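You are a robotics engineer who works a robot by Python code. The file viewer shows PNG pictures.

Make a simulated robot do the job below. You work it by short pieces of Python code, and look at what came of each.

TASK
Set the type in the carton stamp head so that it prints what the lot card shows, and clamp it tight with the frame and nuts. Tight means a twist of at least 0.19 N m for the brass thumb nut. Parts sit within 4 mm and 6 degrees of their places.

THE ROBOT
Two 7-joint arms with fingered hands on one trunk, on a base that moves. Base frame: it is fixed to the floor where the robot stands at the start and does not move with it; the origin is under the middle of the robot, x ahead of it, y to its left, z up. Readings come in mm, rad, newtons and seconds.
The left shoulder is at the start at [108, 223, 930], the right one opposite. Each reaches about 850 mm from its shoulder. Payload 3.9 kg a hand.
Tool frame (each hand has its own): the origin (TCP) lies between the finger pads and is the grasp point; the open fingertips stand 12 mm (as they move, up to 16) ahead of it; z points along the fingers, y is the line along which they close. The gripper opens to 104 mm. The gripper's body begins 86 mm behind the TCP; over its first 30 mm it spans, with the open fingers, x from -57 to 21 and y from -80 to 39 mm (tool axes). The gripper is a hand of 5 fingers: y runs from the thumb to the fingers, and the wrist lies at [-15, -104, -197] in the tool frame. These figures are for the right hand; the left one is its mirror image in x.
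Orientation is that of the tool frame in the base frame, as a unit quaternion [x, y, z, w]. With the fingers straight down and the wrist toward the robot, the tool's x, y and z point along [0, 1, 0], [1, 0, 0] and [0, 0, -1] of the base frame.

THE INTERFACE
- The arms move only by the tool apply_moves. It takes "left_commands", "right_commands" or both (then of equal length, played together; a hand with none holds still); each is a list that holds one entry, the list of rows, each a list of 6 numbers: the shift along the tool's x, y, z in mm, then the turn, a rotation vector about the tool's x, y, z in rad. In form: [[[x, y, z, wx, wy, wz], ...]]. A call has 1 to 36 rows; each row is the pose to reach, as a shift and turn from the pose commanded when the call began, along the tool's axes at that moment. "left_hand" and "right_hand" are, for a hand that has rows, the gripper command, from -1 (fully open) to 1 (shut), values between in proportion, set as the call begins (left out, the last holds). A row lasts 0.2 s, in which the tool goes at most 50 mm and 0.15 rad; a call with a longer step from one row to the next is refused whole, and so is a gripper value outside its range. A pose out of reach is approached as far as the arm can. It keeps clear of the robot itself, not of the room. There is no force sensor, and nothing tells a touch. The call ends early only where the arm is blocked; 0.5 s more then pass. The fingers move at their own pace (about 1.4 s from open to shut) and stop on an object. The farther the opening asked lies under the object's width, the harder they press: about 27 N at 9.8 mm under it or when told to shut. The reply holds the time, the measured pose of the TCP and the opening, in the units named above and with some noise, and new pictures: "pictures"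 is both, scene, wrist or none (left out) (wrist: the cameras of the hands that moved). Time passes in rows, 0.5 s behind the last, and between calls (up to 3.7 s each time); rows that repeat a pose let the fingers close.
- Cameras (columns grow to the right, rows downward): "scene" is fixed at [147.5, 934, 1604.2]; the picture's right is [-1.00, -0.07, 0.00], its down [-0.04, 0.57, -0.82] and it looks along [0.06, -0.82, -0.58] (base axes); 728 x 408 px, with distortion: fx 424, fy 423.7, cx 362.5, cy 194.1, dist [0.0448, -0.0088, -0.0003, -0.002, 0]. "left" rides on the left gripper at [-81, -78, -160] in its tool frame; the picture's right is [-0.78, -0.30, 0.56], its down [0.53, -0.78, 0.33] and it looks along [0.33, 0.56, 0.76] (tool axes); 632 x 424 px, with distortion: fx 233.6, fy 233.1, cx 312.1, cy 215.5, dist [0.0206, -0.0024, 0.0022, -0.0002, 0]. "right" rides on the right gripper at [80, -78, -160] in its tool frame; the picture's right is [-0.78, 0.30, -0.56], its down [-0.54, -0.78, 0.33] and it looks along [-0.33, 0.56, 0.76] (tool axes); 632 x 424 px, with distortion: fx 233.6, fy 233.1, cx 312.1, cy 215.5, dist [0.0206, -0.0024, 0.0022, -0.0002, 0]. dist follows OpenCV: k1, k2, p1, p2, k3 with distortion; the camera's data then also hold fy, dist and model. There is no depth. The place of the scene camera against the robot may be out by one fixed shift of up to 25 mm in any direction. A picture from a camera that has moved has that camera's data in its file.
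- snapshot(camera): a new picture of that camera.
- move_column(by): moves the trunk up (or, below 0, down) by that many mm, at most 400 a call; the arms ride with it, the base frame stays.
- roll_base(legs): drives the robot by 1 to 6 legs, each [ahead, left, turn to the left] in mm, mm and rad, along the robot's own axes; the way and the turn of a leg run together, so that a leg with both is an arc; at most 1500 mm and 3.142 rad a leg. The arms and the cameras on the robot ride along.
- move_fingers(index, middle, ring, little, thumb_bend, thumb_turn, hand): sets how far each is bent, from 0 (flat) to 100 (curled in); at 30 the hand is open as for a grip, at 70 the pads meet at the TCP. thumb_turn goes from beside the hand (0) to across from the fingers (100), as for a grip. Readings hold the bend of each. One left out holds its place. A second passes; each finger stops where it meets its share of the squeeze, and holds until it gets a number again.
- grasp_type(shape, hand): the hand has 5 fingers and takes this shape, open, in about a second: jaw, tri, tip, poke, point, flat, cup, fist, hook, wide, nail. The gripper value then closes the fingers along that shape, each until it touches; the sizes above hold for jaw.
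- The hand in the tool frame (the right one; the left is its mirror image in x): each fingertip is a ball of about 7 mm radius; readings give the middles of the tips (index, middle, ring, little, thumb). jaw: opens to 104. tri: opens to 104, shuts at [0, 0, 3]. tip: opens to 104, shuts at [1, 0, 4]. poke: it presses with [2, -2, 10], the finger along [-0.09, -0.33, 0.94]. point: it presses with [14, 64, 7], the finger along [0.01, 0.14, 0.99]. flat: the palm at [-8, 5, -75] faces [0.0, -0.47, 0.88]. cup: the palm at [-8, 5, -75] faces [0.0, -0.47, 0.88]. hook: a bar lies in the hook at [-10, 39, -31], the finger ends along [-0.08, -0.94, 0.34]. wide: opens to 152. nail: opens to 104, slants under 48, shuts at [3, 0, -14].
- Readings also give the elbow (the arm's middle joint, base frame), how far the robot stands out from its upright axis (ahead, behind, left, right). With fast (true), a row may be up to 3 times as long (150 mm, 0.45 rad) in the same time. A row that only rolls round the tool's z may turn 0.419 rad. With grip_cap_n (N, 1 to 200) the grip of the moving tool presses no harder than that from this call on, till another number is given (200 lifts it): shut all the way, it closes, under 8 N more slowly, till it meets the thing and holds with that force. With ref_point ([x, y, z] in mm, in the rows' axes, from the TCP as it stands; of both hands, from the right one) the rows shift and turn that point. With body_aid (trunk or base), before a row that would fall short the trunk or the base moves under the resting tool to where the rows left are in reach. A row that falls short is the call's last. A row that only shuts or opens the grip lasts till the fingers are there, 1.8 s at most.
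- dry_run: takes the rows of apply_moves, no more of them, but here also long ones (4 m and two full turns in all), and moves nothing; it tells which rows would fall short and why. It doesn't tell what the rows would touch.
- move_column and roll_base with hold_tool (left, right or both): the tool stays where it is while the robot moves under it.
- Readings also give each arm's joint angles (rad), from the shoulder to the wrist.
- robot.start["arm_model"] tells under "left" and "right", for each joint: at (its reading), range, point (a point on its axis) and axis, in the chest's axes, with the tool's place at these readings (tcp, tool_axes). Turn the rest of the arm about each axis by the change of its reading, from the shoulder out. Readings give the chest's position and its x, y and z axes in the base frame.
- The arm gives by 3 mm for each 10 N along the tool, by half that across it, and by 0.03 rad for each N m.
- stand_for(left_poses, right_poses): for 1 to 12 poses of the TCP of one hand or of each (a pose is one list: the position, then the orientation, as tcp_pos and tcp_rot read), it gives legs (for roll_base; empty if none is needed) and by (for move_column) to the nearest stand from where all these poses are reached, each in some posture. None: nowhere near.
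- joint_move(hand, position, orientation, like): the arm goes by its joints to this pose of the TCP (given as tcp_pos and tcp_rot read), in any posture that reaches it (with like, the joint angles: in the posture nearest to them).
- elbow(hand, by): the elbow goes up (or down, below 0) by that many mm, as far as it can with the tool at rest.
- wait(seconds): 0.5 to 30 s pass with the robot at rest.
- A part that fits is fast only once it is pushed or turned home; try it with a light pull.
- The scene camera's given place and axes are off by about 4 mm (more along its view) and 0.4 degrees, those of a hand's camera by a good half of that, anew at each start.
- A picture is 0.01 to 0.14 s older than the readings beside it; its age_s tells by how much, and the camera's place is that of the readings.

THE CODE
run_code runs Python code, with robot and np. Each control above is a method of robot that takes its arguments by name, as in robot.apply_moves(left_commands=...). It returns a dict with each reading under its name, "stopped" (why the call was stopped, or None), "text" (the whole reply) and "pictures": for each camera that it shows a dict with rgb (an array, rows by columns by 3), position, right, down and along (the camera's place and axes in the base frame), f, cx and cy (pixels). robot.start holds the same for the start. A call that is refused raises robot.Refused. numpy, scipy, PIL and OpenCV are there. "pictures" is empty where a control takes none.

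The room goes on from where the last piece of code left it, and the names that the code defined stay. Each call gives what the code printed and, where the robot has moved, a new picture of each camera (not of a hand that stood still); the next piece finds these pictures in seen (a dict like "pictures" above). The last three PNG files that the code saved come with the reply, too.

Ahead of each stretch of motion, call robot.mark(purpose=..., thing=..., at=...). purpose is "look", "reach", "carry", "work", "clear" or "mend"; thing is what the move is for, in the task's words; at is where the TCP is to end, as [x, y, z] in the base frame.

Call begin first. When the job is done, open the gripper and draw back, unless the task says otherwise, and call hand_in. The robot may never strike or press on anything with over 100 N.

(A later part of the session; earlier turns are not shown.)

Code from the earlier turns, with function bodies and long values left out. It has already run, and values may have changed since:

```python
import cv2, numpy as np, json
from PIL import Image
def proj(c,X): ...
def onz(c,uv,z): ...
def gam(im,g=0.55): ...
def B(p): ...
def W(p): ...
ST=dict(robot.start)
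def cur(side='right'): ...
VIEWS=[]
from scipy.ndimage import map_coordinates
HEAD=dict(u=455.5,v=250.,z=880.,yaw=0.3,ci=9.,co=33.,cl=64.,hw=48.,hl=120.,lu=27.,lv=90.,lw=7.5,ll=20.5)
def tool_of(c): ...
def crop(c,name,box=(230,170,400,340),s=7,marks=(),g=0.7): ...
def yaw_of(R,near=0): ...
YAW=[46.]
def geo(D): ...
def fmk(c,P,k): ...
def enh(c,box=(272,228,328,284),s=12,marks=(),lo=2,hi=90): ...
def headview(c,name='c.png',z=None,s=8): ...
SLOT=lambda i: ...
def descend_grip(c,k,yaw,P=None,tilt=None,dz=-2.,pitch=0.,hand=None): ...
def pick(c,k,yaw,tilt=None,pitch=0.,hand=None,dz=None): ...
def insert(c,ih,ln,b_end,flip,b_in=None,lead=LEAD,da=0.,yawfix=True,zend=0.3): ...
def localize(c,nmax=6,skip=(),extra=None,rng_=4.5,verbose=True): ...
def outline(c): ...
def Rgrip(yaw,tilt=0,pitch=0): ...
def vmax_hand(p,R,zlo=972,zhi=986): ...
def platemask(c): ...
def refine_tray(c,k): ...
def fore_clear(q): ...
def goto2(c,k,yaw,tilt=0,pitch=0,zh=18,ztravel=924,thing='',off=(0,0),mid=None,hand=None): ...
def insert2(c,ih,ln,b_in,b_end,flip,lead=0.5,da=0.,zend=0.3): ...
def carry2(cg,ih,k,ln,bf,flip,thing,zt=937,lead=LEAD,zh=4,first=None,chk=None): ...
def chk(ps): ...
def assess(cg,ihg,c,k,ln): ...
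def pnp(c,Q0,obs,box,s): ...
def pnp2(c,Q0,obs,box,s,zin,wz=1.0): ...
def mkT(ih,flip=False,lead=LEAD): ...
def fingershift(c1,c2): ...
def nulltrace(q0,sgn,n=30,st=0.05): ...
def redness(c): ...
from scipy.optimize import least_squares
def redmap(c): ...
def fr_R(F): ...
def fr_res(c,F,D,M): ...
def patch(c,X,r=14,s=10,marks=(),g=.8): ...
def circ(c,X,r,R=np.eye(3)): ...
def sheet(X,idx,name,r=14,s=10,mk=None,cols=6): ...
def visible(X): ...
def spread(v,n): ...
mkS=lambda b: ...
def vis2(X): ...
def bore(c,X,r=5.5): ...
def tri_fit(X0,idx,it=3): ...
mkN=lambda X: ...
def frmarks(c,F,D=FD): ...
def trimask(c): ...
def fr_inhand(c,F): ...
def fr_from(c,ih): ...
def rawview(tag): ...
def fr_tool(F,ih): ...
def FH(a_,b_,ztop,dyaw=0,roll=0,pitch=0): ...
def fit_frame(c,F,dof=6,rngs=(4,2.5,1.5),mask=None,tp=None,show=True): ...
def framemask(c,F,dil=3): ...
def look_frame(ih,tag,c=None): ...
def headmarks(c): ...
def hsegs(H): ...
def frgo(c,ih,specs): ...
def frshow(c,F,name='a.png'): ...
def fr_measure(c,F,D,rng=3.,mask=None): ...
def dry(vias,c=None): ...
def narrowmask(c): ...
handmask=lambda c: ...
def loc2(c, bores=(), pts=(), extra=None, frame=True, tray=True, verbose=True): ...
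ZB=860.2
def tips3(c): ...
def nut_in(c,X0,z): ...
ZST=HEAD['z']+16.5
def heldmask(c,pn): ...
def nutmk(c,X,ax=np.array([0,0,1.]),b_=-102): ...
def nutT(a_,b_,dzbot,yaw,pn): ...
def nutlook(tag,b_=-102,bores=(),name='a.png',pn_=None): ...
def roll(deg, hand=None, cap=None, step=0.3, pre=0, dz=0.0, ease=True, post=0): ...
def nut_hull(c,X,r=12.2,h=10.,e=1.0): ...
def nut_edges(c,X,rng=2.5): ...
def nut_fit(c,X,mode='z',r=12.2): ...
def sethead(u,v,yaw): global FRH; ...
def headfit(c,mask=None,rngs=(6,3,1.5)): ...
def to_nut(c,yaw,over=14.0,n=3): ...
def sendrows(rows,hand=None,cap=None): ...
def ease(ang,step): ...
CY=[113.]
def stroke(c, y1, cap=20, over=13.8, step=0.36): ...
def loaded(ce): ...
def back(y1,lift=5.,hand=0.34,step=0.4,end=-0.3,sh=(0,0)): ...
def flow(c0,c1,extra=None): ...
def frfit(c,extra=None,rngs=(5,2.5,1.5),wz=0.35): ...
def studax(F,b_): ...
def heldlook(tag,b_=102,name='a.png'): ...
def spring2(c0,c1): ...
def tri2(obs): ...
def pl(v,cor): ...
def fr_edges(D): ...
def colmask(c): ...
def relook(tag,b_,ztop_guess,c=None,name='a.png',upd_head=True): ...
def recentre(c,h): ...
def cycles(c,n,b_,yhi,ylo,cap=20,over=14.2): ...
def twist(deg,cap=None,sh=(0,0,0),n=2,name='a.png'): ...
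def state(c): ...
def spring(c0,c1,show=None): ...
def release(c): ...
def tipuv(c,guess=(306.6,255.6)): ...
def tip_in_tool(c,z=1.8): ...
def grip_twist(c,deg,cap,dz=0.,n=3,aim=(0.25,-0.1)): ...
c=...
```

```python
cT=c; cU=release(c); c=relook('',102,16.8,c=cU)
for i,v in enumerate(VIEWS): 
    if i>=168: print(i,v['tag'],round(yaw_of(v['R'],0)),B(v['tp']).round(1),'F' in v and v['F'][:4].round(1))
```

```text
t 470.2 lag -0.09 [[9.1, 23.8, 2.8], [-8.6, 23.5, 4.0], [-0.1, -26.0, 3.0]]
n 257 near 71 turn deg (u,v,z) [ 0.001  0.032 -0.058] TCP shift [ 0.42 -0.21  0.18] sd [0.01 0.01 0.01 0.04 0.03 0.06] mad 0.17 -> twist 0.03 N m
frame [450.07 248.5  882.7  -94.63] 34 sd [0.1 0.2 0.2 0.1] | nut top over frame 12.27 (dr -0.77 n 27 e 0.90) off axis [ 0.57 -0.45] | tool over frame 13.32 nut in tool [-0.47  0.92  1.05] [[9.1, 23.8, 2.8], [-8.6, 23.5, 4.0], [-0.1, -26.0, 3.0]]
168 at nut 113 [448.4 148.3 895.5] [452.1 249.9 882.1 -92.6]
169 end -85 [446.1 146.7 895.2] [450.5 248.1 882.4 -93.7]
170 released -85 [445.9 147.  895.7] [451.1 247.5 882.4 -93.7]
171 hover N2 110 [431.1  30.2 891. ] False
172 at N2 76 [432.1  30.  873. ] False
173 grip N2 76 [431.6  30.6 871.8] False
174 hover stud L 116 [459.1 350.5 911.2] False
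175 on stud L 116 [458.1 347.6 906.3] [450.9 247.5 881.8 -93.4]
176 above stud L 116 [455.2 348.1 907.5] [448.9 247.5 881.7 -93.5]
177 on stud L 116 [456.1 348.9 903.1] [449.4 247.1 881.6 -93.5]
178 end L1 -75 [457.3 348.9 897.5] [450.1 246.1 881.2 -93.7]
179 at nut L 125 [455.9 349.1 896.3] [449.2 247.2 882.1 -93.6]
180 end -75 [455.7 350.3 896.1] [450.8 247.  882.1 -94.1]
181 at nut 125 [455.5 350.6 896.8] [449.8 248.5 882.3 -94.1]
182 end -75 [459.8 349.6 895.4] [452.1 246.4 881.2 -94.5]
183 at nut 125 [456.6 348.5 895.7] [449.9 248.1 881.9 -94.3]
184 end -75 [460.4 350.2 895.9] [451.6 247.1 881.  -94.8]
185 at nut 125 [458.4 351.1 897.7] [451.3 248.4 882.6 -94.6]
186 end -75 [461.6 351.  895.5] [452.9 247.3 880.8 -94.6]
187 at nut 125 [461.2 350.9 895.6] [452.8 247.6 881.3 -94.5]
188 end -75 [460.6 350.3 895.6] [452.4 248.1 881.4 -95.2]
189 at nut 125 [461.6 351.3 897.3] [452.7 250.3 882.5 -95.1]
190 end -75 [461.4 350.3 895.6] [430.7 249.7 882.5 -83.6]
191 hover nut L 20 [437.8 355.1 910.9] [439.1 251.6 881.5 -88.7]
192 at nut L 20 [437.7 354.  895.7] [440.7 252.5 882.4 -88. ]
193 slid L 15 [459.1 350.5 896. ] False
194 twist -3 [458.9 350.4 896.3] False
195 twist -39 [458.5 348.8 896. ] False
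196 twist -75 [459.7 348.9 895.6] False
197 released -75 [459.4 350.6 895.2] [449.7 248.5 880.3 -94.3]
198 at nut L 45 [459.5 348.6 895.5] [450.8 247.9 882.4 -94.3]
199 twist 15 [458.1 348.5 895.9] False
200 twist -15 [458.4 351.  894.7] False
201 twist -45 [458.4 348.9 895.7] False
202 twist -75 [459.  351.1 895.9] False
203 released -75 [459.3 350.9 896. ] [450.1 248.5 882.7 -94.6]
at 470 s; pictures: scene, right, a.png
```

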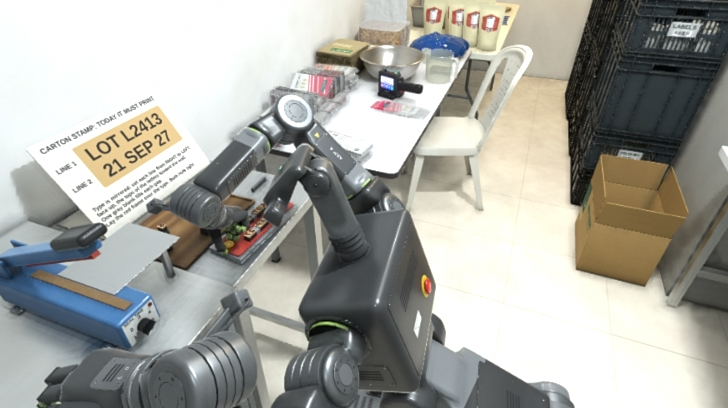

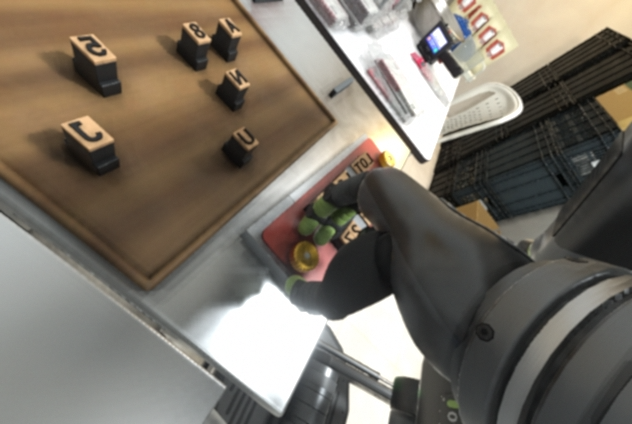

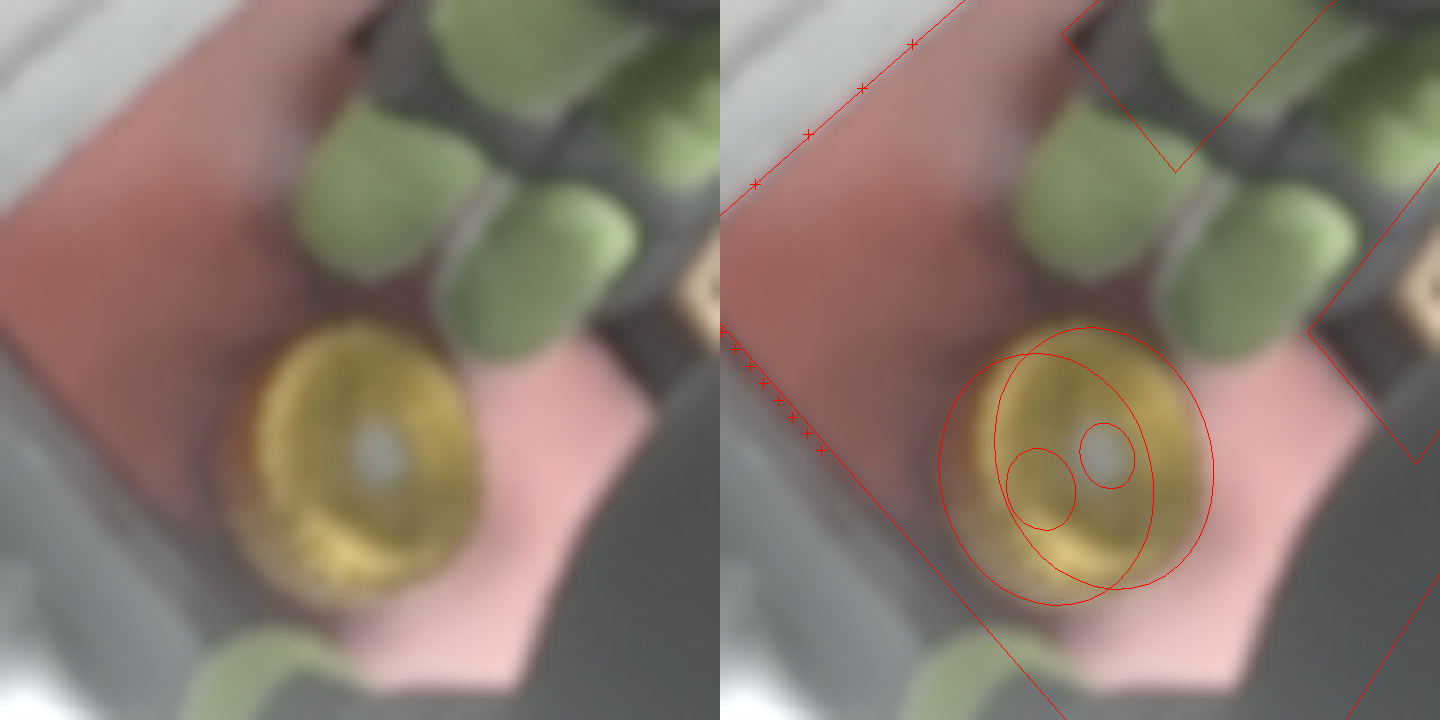

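```python
sav=(HEAD['u'],HEAD['v'],HEAD['yaw'])
obs=[]
for i,(u0,v0,y0) in {189:(452.7,250,-5.1),191:(439.2,251.8,1.3),197:(450,248.6,-4.4),203:(450,248.6,-4.5),187:(452.8,248,-4.5),185:(451.3,248.4,-4.6)}.items():
    v=VIEWS[i]; sethead(u0,v0,y0); yy=YAW[0]; YAW[0]=yaw_of(v['R'],0); relook('',102,16.8,c=v,name=None,upd_head=False); YAW[0]=yy
    uv=tipuv(v,proj(v,v['ax']+[0,0,12.5])); r_=least_squares(lambda z:proj(v,v['ax']+[0,0,z[0]])-uv,[12.]); print('   ',i,'tip on axis h %.2f miss'%r_.x[0],r_.fun.round(2)); obs.append((v,uv))
sethead(*sav)
def f(x): return np.concatenate([proj(v,v['ax']+W(np.r_[x[:2],0])+[0,0,x[2]])-uv for v,uv in obs])
s=least_squares(f,[0,0,12.]); print(s.x.round(2),s.fun.round(1))
vN=VIEWS[172]
Image.fromarray(np.hstack([crop(VIEWS[172],None,box=(315,122,365,172),s=12,g=.7),crop(VIEWS[198],None,box=(282,232,332,282),s=12,g=.7),crop(VIEWS[199],None,box=(420,374,470,424),s=12,g=.7)])).save('a.png')
```

```text
frame [452.72 250.33 882.45 -95.14] 33 sd [0.  0.2 0.2 0.1] | nut top over frame 11.99 (dr -0.48 n 26 e 0.58) off axis [-0.35  0.47] | tool over frame 14.84 nut in tool [-0.84  1.03  2.85] [[9.9, 24.0, 3.2], [-8.0, 25.3, 4.5], [0.2, -25.4, 3.2]]
    189 tip on axis h 10.50 miss [0.32 0.87]
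frame [439.1  251.57 881.46 -88.67] 38 sd [0.1 0.1 0.2 0.1] | nut top over frame 15.26 (dr -0.69 n 30 e 0.46) off axis [0.44 0.35] | tool over frame 29.47 nut in tool [-0.79 -0.69 14.21] [[8.9, 24.9, 3.6], [-8.6, 24.5, 3.5], [-0.2, -26.1, 2.6]]
    191 tip on axis h 12.86 miss [0.06 0.17]
frame [449.74 248.53 880.27 -94.35] 29 sd [0.1 0.2 0.2 0.1] | nut top over frame 12.78 (dr -0.76 n 25 e 0.83) off axis [ 0.43 -0.28] | tool over frame 14.97 nut in tool [-1.32  0.13  2.2 ] [[8.8, 25.5, 3.5], [-8.6, 24.3, 3.8], [-0.3, -25.8, 3.5]]
    197 tip on axis h 11.73 miss [0.29 0.83]
frame [450.07 248.5  882.7  -94.63] 34 sd [0.1 0.2 0.2 0.1] | nut top over frame 12.27 (dr -0.77 n 27 e 0.90) off axis [ 0.57 -0.45] | tool over frame 13.32 nut in tool [-0.47  0.92  1.05] [[9.1, 23.8, 2.8], [-8.6, 23.5, 4.0], [-0.1, -26.0, 3.0]]
    203 tip on axis h 11.09 miss [0.36 1.01]
frame [452.83 247.55 881.28 -94.48] 34 sd [0.  0.2 0.2 0.1] | nut top over frame 15.10 (dr -0.64 n 23 e 0.43) off axis [-0.24  0.42] | tool over frame 14.35 nut in tool [ 0.92 -0.62 -0.74] [[10.0, 24.6, 3.4], [-9.5, 24.1, 3.5], [-0.7, -24.7, 3.1]]
    187 tip on axis h 13.57 miss [0.17 0.46]
frame [451.27 248.39 882.58 -94.63] 36 sd [0.  0.3 0.2 0.1] | nut top over frame 15.21 (dr -0.48 n 23 e 0.55) off axis [-0.38  0.35] | tool over frame 15.17 nut in tool [-0.49 -0.96 -0.05] [[10.0, 25.2, 4.6], [-7.9, 25.6, 3.4], [-0.5, -25.3, 3.1]]
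    185 tip on axis h 13.83 miss [0.3  0.82]
[ 0.07  0.19 12.19] [ 1.6  0.4 -0.4  0.1  0.4  0.8  0.9  0.9 -0.5  0.8 -0.6  1.2]
at 470 s; pictures: a.png
```

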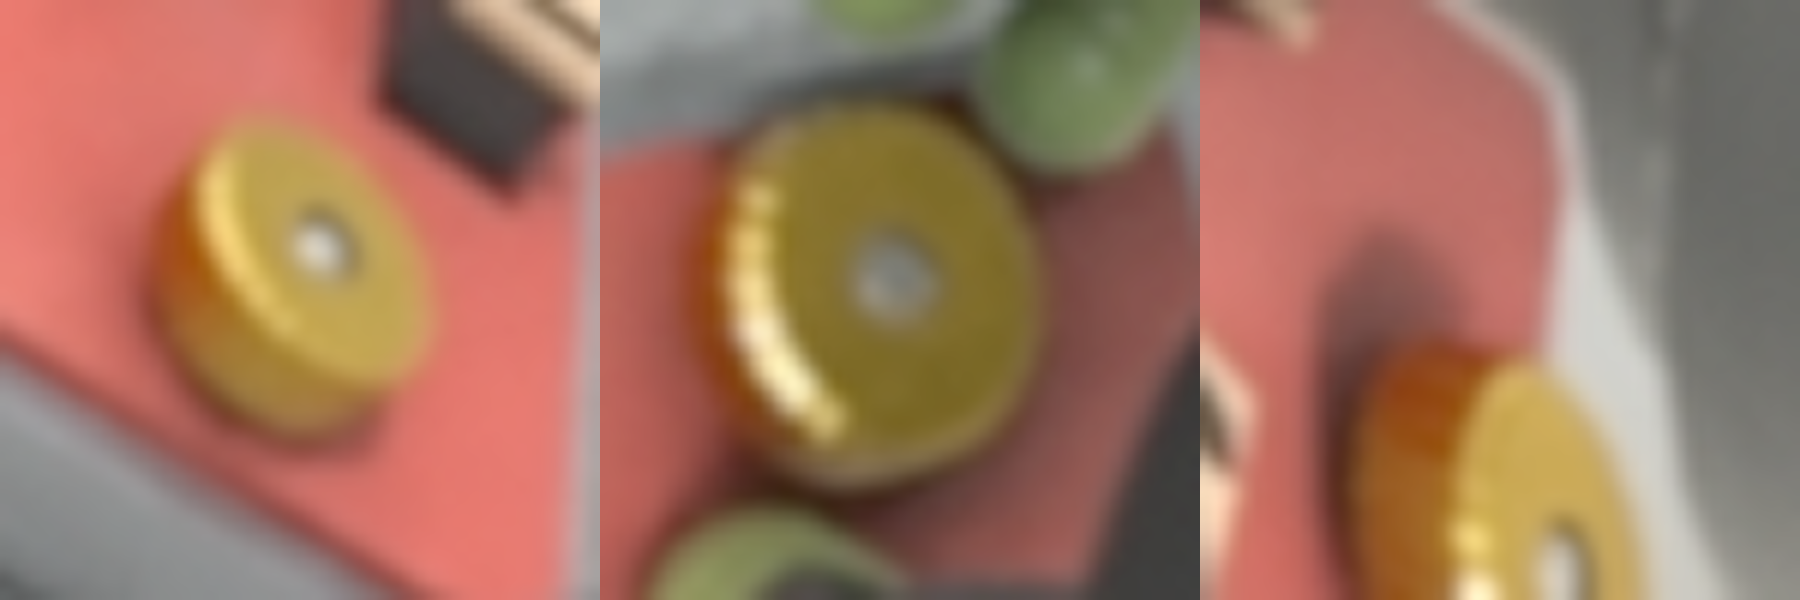

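```python
def back(y1,lift=5.,hand=0.33,step=0.4,end=0.,sh=(0,0)):
    ang=-np.radians(y1-CY[0]); t=ease(ang,step); n=len(t); z=np.full(n,lift); z[-2:]=[lift-0.8,lift-1.8]; sh=np.array(sh,float)
    rows=[[*(sh*.3),-lift*.8,0,0,0]]+[[*sh,-zz,0,0,ang*s] for s,zz in zip(t,z)]+[[*sh,-end,0,0,ang]]
    r=sendrows(rows,hand); CY[0]=y1; YAW[0]=y1; p,R=cur(); print('back t',r['time_s'],'B',B(p).round(1),'lag %.2f'%(yaw_of(R,y1)-y1),r['stopped'])
back(125,end=-1.2,sh=(-0.2,0.4))
c=relook('at nut L',102,16.3); print(tip_in_tool(c,0.5))
```

```text
back t 473.4 B [460.4 350.1 896.3] lag 0.02 None
frame [448.79 248.68 882.81 -94.51] 32 sd [0.  0.4 0.2 0.1] | nut top over frame 13.38 (dr -0.68 n 22 e 0.67) off axis [ 0.74 -0.3 ] | tool over frame 13.24 nut in tool [-1.02  0.64 -0.14] [[9.1, 23.8, 2.8], [-8.6, 23.5, 4.0], [-0.1, -26.0, 3.0]]
(array([307.26, 255.78]), array([-0.12,  0.01,  0.5 ]))
at 473 s; pictures: scene, right, a.png
```

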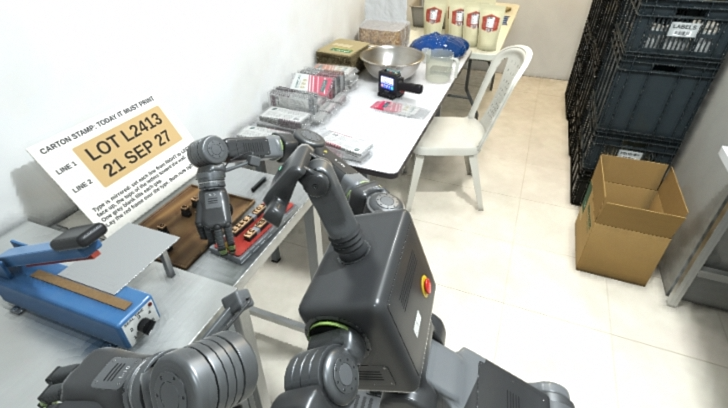

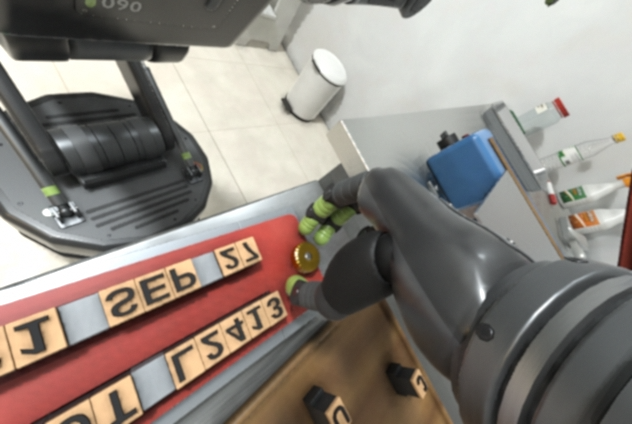

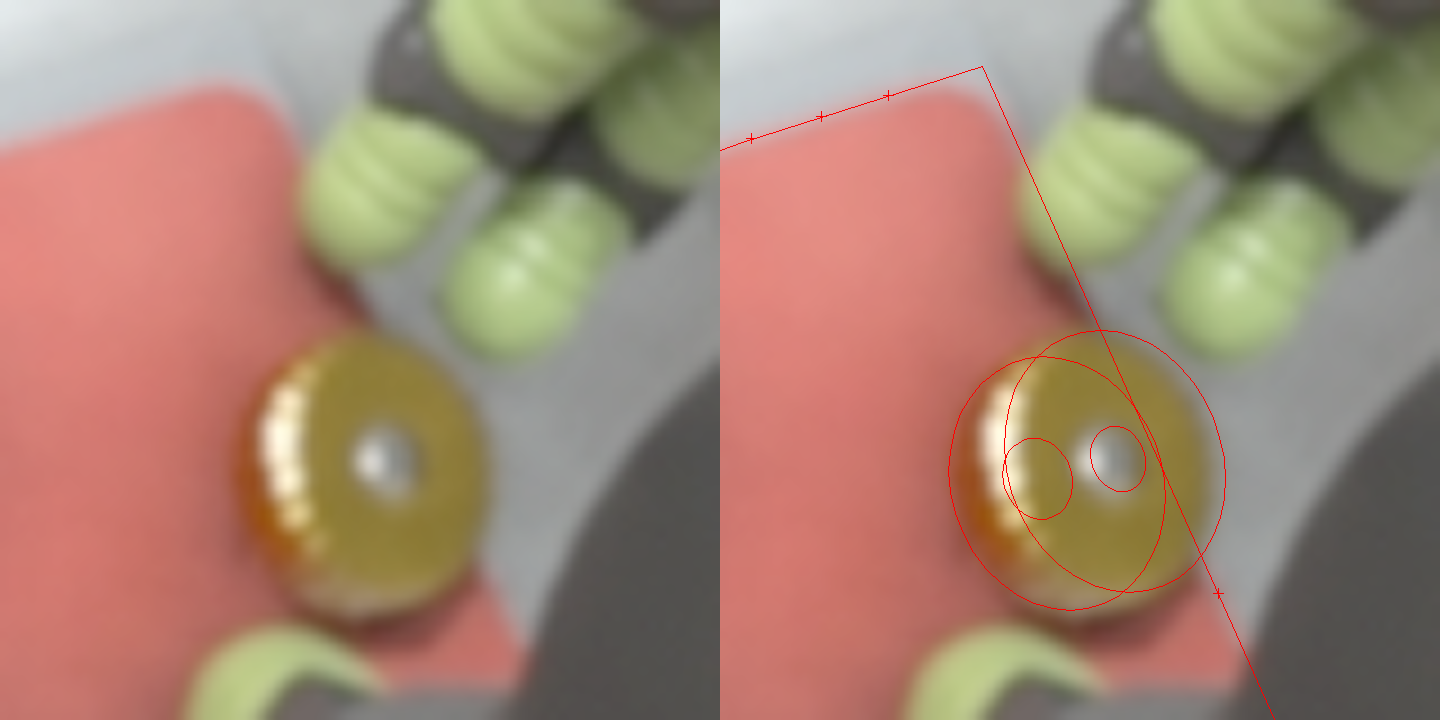

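```python
ZT=[0.3]
def rep(c,r,extra=''):
    T=c['tips'][[0,1,4]]; lag,sh,cc_=state(c); tp_=tip_in_tool(c,ZT[0])
    print('t',r['time_s'],extra,'yaw',CY[0],'B',B(c['tcp']).round(1),'lag %.2f shear %.1f'%(lag,sh),'tips',T.tolist(),'circle',cc_.round(1),'tip',tp_[1][:2],r['stopped'] or '')
    Image.fromarray(np.hstack([crop(v,None,box=(265,205,345,285),s=9,g=.6) for v in VIEWS[-2:]])).save('a.png')
    return lag>0.5 or sh<-3 or np.hypot(cc_[0],cc_[1]+.5)>2.8 or cc_[2]<15.9
def grip_twist(c,deg,cap,dz=0.,n=3,aim=(0.2,0.1)):
    d=np.r_[tip_in_tool(c,ZT[0]+dz)[1][:2]-aim,dz]; d[:2][abs(d[:2])<0.35]=0; ang=np.radians(deg)
    r=sendrows([np.r_[d,0,0,0]]+[np.r_[d,0,0,ang*s] for s in np.arange(1,n+1)/n],1,cap); CY[0]-=deg; YAW[0]=CY[0]
    c=rawview('twist'); return c,rep(c,r,'corr %s'%d.round(1))
def twist(deg,cap=None,sh=(0,0,0),n=3):
    ang=np.radians(deg); sh=np.array(sh,float)
    r=sendrows([np.r_[sh*s,0,0,ang*s] for s in np.arange(1,n+1)/n],1 if cap else None,cap); CY[0]-=deg; YAW[0]=CY[0]
    c=rawview('twist'); return c,rep(c,r)
c,stop=grip_twist(c,100,15,dz=0.7,n=6)
for k in range(2):
    if stop: break
    c,stop=twist(50)
print(stop)
```

```text
t 476.5 corr [-0.6  0.   0.7] yaw 25 B [460.1 351.2 895.5] lag 0.22 shear -2.5 tips [[9.3, 13.9, 4.0], [-9.5, 15.0, 3.1], [-2.6, -16.8, 2.7]] circle [-0.9  0.2 17.1] tip [-0.39  0.44] 
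t 477.8  yaw -25 B [460.4 350.6 894.4] lag -0.08 shear 3.1 tips [[9.7, 9.3, 3.1], [-8.7, 13.5, 3.5], [3.6, -11.6, 1.8]] circle [-1.8  1.3 14. ] tip [-2.89  1.62] 
True
at 478 s; pictures: scene, right, a.png
```

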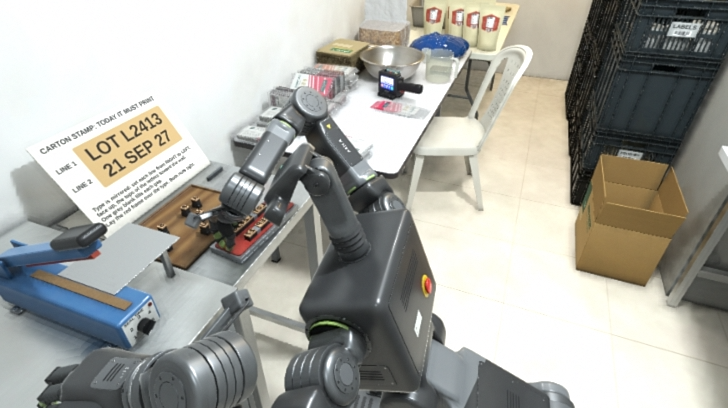

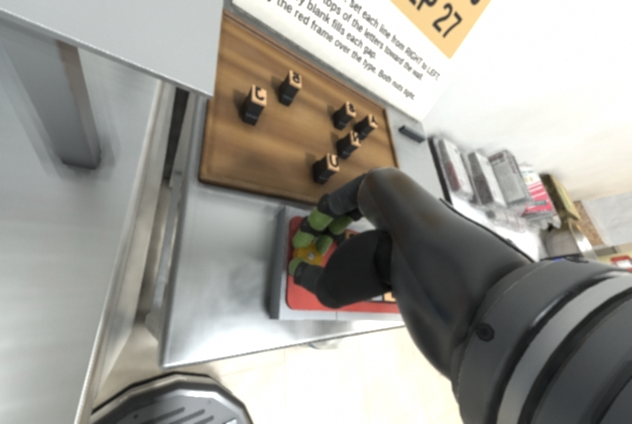

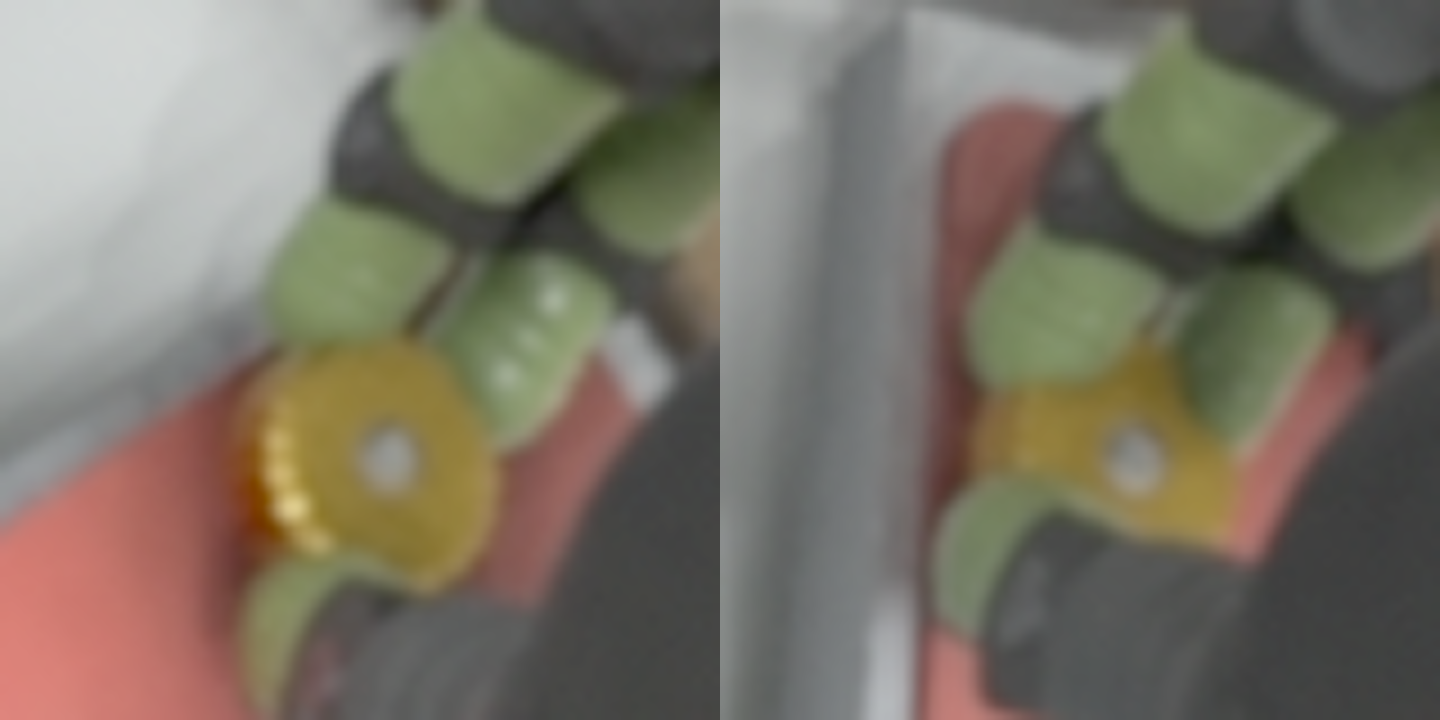

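```python
vs=VIEWS[-3:]
Image.fromarray(np.hstack([crop(v,None,box=(275,215,335,290),s=9,g=.6,marks=tips3(v)) for v in vs])).save('a.png')
for v in vs: print(v['tips'][[0,1,4]].tolist(),B(v['tp']).round(1))
print(ST['right_bend'],ST['right_finger_gap'])
for v in vs[1:]:
    F,M=frfit(v,colmask(v),rngs=(4,2,1.2),wz=0.2); print('tool over frame',v['tp'][2]-F[2])
s_=robot.snapshot(camera='scene'); cs=s_['pictures']['scene']; Image.fromarray(crop(cs,None,box=(200,205,270,275),s=12,g=.8)).save('b.png')
```

```text
[[9.1, 23.8, 2.8], [-8.6, 23.5, 4.0], [-0.1, -26.0, 3.0]] [457.3 349.1 896. ]
[[9.3, 13.9, 4.0], [-9.5, 15.0, 3.1], [-2.6, -16.8, 2.7]] [459.  350.1 894.3]
[[9.7, 9.3, 3.1], [-8.7, 13.5, 3.5], [3.6, -11.6, 1.8]] [460.5 351.6 893.3]
[70.0, 66.0, 100.0, 100.0, 65.0, 100.0] 14.2
frame [450.39 248.13 882.01 -94.76] 23 sd [0.78 0.13 1.28 0.2 ] rms 0.06
tool over frame 12.280917514220278
frame [452.59 246.78 881.34 -94.07] 17 sd [0.36 0.39 0.72 0.2 ] rms 0.22
tool over frame 11.98919285508498
at 478 s; pictures: a.png, b.png
```

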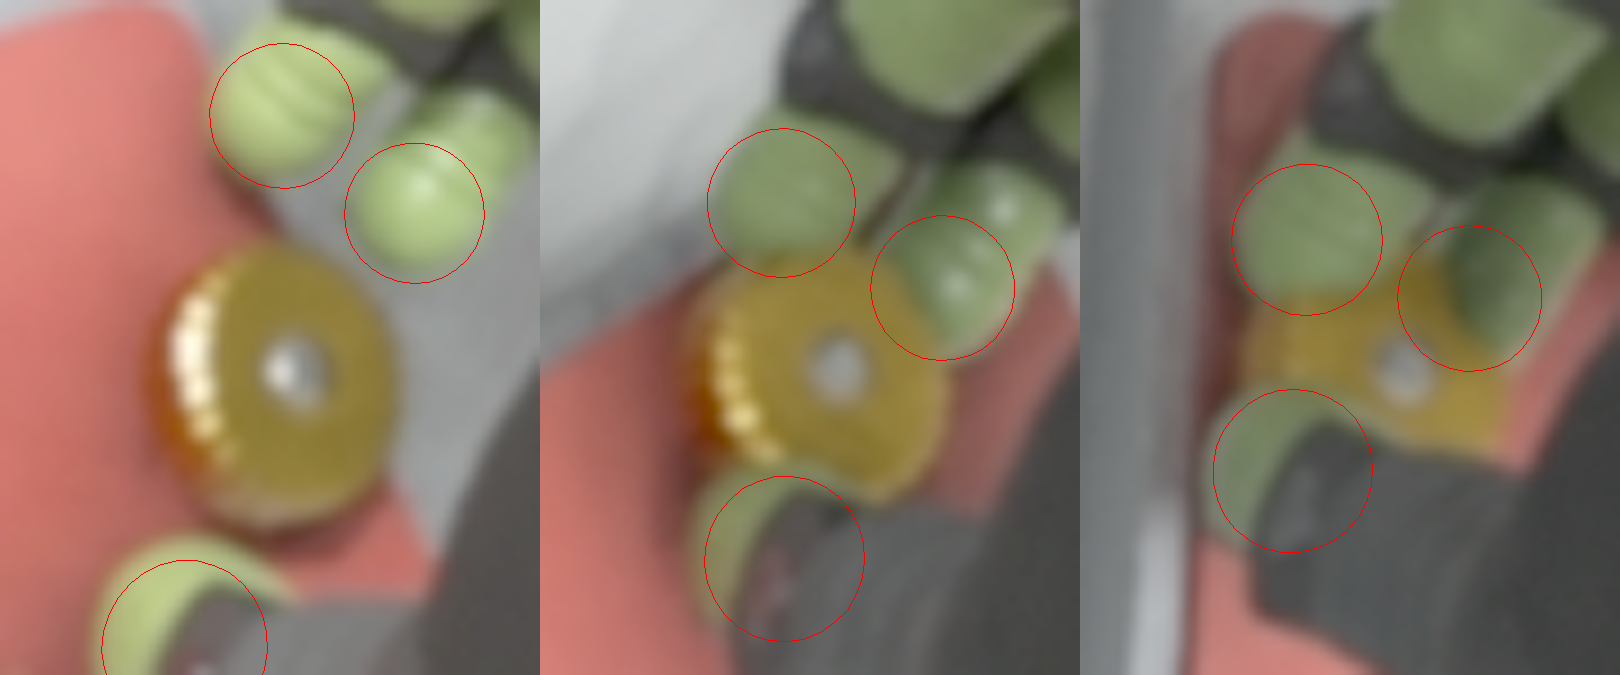

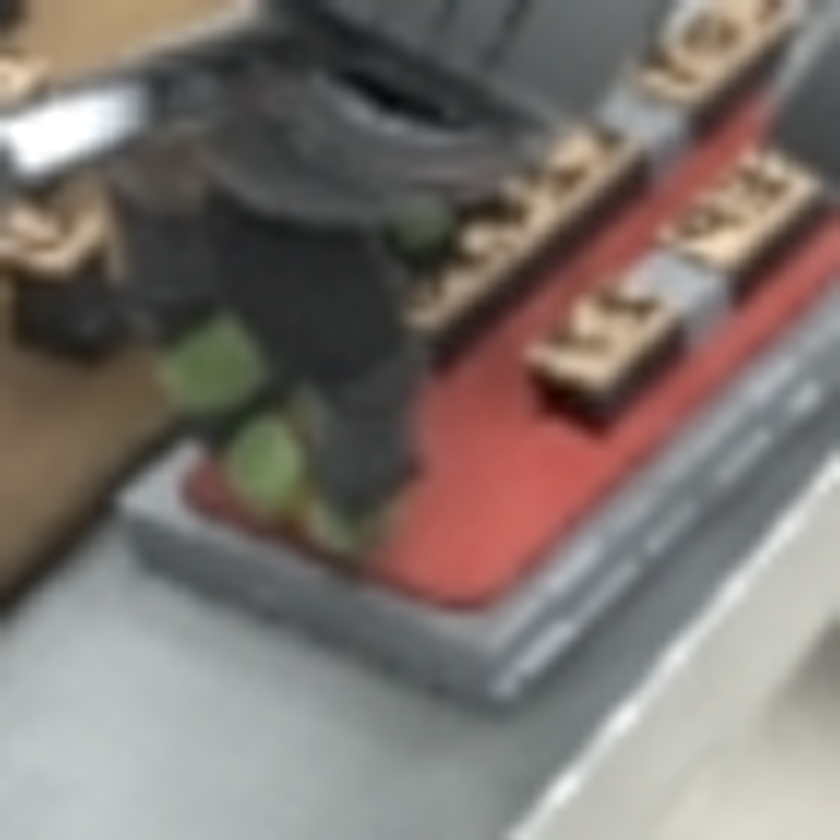

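```python
print(len(VIEWS),[ (i,VIEWS[i]['tag']) for i in range(202,len(VIEWS))])
def tipcrop(v,w=18,s=10):
    uv=tipuv(v); M_=np.array([[1/s,0,uv[0]-w-4],[0,1/s,uv[1]-w+2]])
    return gam(cv2.warpAffine(v['rgb'].astype(np.uint8),M_,(2*w*s,2*w*s),flags=cv2.INTER_CUBIC|cv2.WARP_INVERSE_MAP),.8)
rows_=[[185,187,189,204],[192,193,199,205],[198,194,200,206]]
Image.fromarray(np.vstack([np.hstack([tipcrop(VIEWS[i]) for i in r_]) for r_ in rows_])).save('a.png')
Image.fromarray(np.hstack([crop(VIEWS[168],None,box=(100,335,180,415),s=9,g=.9),crop(VIEWS[163],None,box=(100,335,180,415),s=9,g=.9)])).save('b.png')
```

```text
207 [(202, 'twist'), (203, 'released'), (204, 'at nut L'), (205, 'twist'), (206, 'twist')]
at 478 s; pictures: a.png, b.png
```

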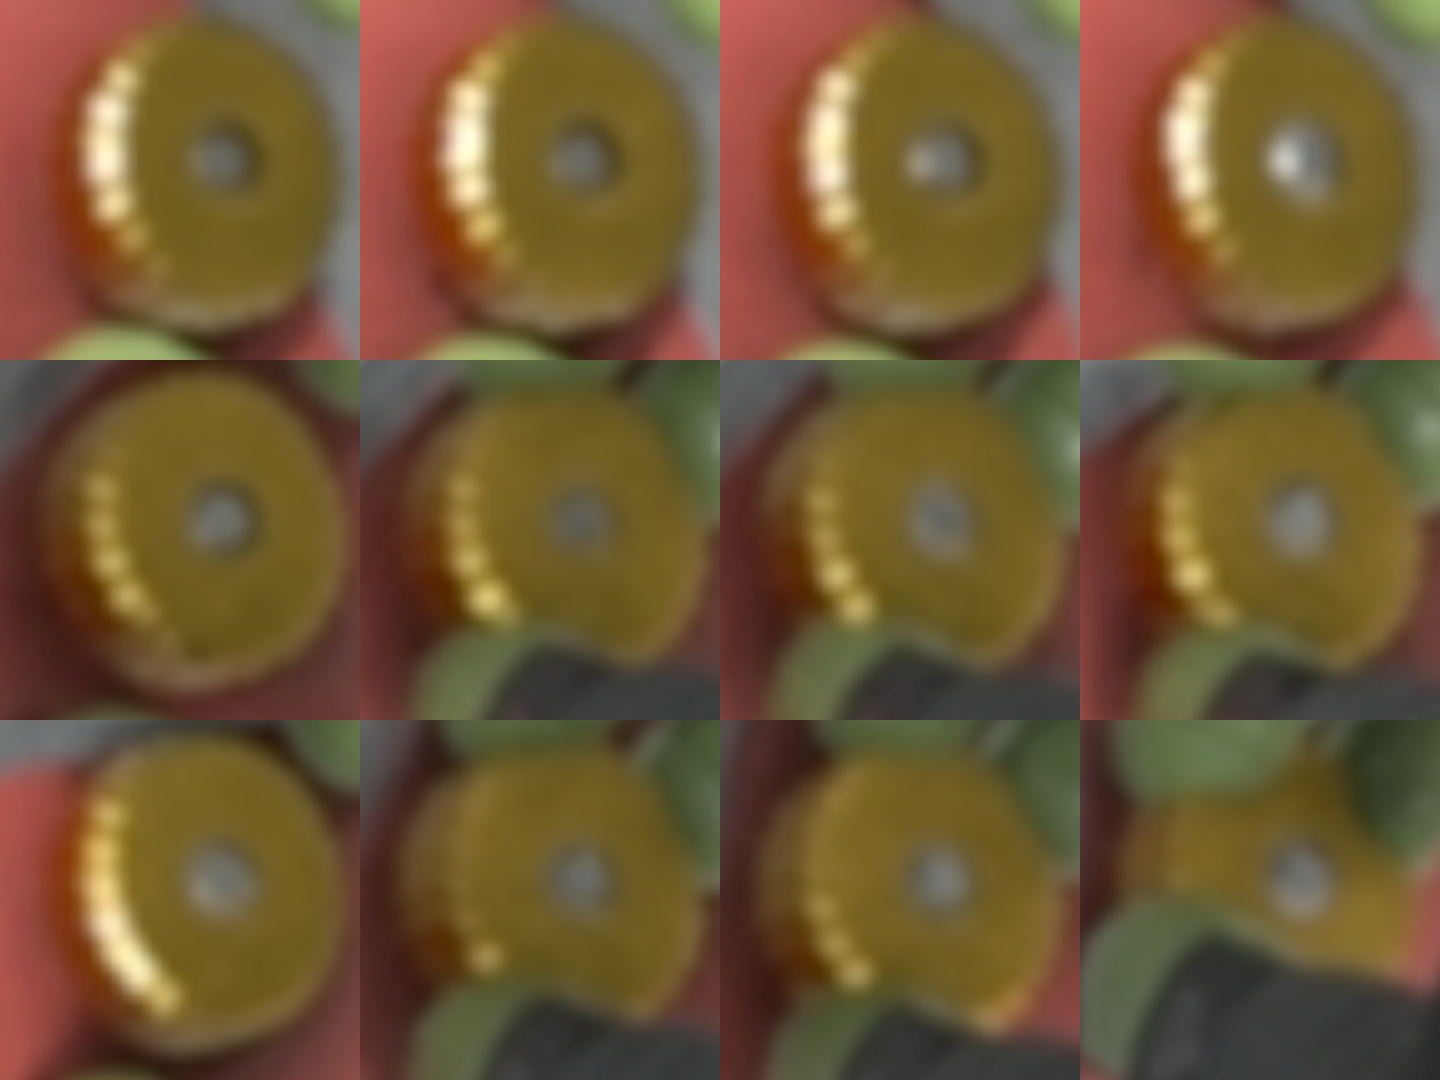

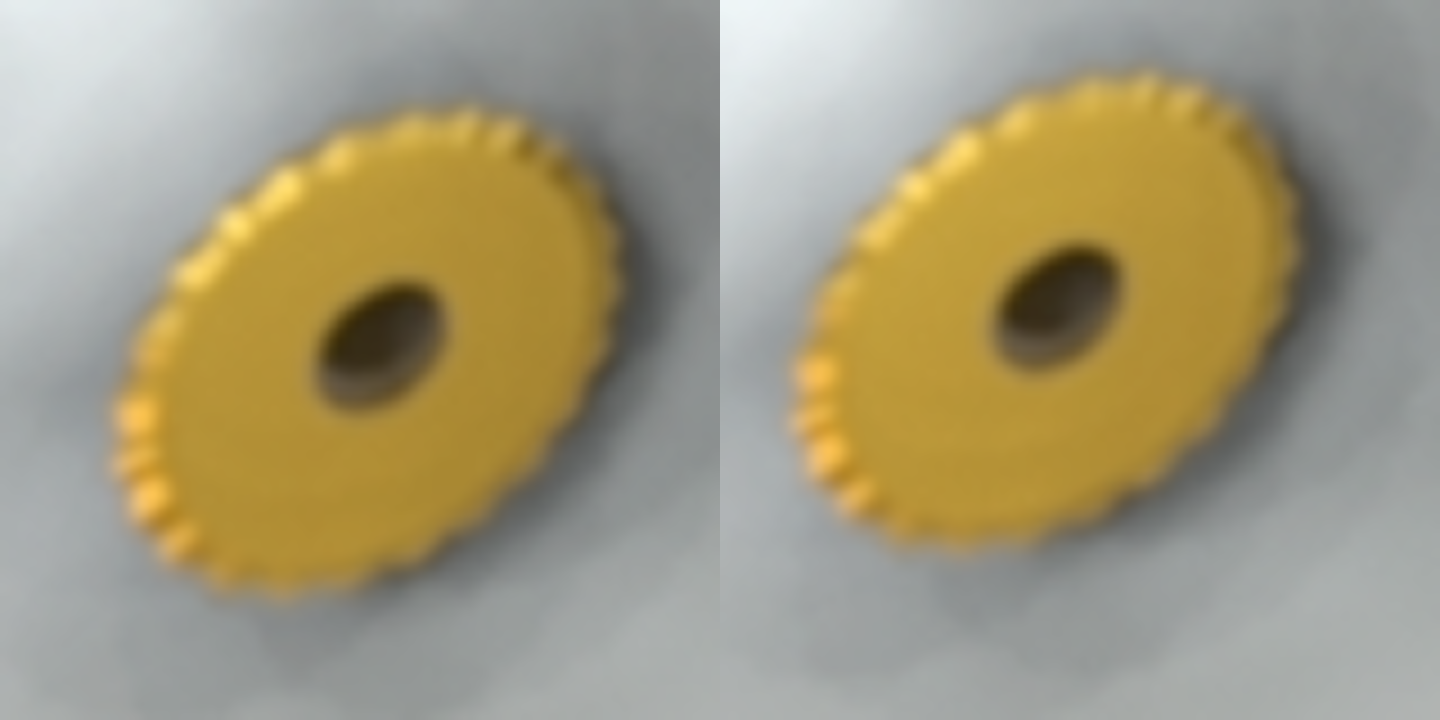

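```python
for i in (197,203,200,201,205,206):
    v=dict(VIEWS[i])
    try:
        localize(v,extra=narrowmask(v)|platemask(v),verbose=False); tp,tR=tool_of(v); print(i,len(v['obs']),B(tp).round(1),v['x'].round(1),'reading',B(v['tcp']).round(1))
    except Exception as e: print(i,e)
```

```text
197 6 [459.4 351.3 896.9] [0.2 0.3 1.9 3.2 0.6 2. ] reading [459.7 350.8 896.4]
203 6 [460.2 352.3 895.8] [ 1.1  0.5  0.1  3.9 -0.6  0.8] reading [460.5 351.3 894.8]
200 5 [456.5 352.4 897.2] [-1.6  1.4  2.7  2.4  0.7  2.5] reading [458.4 350.1 895.8]
201 1 [460.1 351.3 896.3] [ 2.   1.9  0.7 -0.6 -3.  -0.9] reading [459.6 350.2 896.6]
205 1 [455.7 350.9 897. ] [-3.1  1.9  2.6  0.1 -1.6 -0.7] reading [460.1 351.2 895.5]
206 6 [460.4 353.4 894.1] [ 0.4  1.9  0.7 -1.1 -2.3 -2.6] reading [460.4 350.6 894.4]
at 478 s; pictures: none, as the robot has not moved
```

```python
cT=c; cU=release(c); tp_=tip_in_tool(cU,0.3); print(tp_)
Image.fromarray(np.hstack([crop(v,None,box=(265,205,345,285),s=9,g=.6) for v in VIEWS[-2:]])).save('b.png')
back(50,end=0.,sh=tp_[1][:2])
c=relook('at nut L',102,16.3); print(tip_in_tool(c,0.3))
```

```text
t 479.4 lag -0.08 [[7.6, 30.6, 4.6], [-8.8, 24.1, 2.9], [-1.2, -30.6, 3.0]]
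n 284 near 63 turn deg (u,v,z) [-0.068 -0.067 -0.14 ] TCP shift [-0.33 -1.3   0.39] sd [0.01 0.01 0.01 0.03 0.04 0.06] mad 0.10 -> twist 0.08 N m
(array([308.96, 254.84]), array([-1.21,  1.44,  0.3 ]))
back t 481.0 B [460.7 348.3 895.2] lag 0.00 None
frame [451.86 246.48 882.43 -94.62] 20 sd [0.8 0.3 1.5 0.3] | nut top over frame 15.36 (dr -0.66 n 23 e 0.57) off axis [-0.12 -0.67] | tool over frame 13.18 nut in tool [ 0.59 -0.78 -2.17] [[7.8, 23.8, 4.1], [-9.3, 24.0, 3.8], [-1.6, -24.8, 3.4]]
(array([306.11, 255.97]), array([ 0.91, -0.77,  0.31]))
at 481 s; pictures: scene, right, b.png, a.png
```

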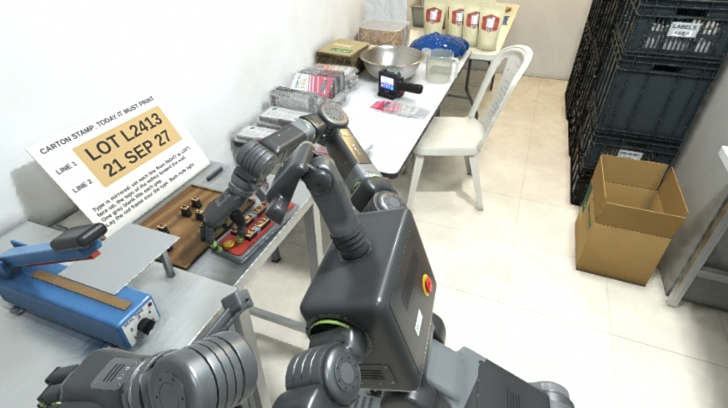

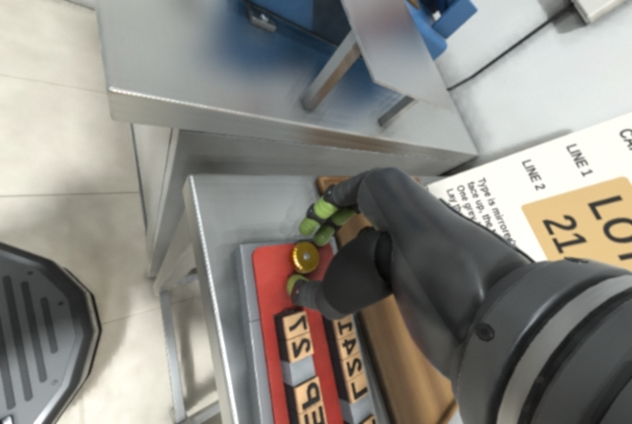

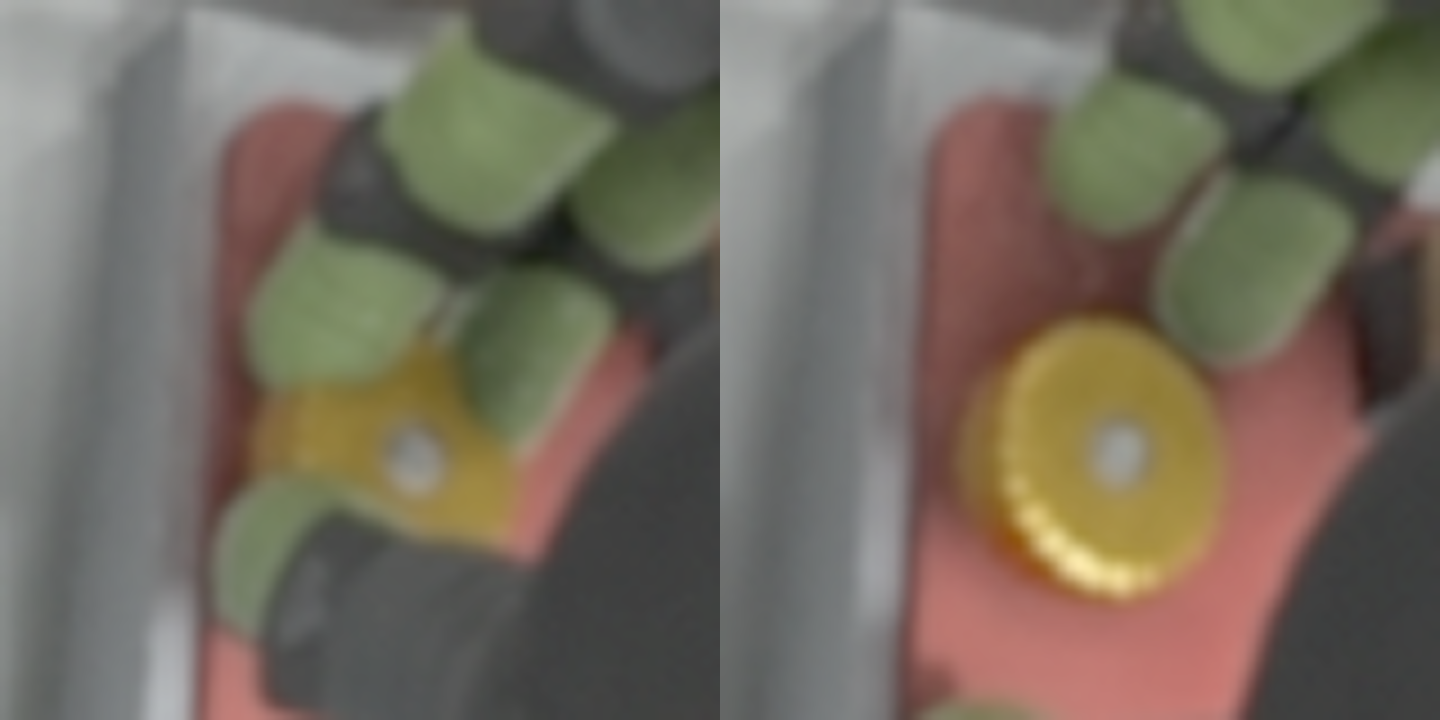

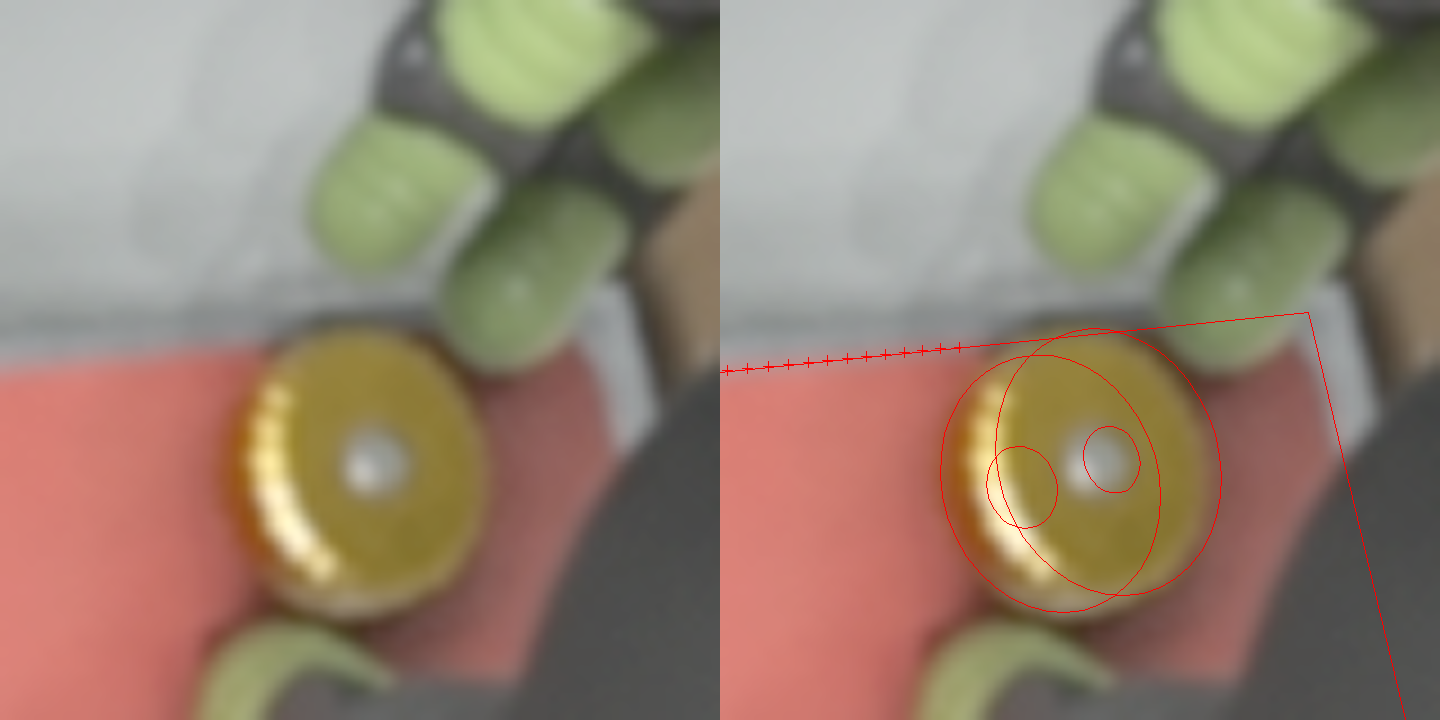

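```python
def rim(v,X,r,dz=0.,n=720,ch=None):
    th=np.arange(n)*2*np.pi/n; P=X+np.array([W(np.array([r*np.cos(t),r*np.sin(t),0.]))-W(np.zeros(3)) for t in th])+[0,0,dz]
    uv=proj(v,P); g=v['rgb'].astype(float)[...,:2].mean(-1) if ch is None else v['rgb'].astype(float)[...,ch]
    return th,map_coordinates(g,[uv[:,1],uv[:,0]],order=3)
from scipy.ndimage import gaussian_filter1d as gf1
v=VIEWS[168]; X=np.array(onz(v,np.array([100+380/9-.5,335+347/9-.5]),870.3)).ravel()
for r_ in (10.5,11,11.5,12):
    th,y=rim(v,X,r_); y=y-gf1(y,20,mode='wrap'); S_=np.abs(np.fft.rfft(y)); k=np.argsort(-S_[12:60])[:4]+12; print(r_,k,S_[k].round(0))
```

```text
10.5 [18 25 19 17] [998. 825. 778. 751.]
11 [18 25 19 29] [1910. 1695. 1536. 1311.]
11.5 [18 25 24 19] [2131. 2110. 1855. 1686.]
12 [24 25 18 30] [2951. 2009. 1383. 1290.]
at 481 s; pictures: none, as the robot has not moved
```

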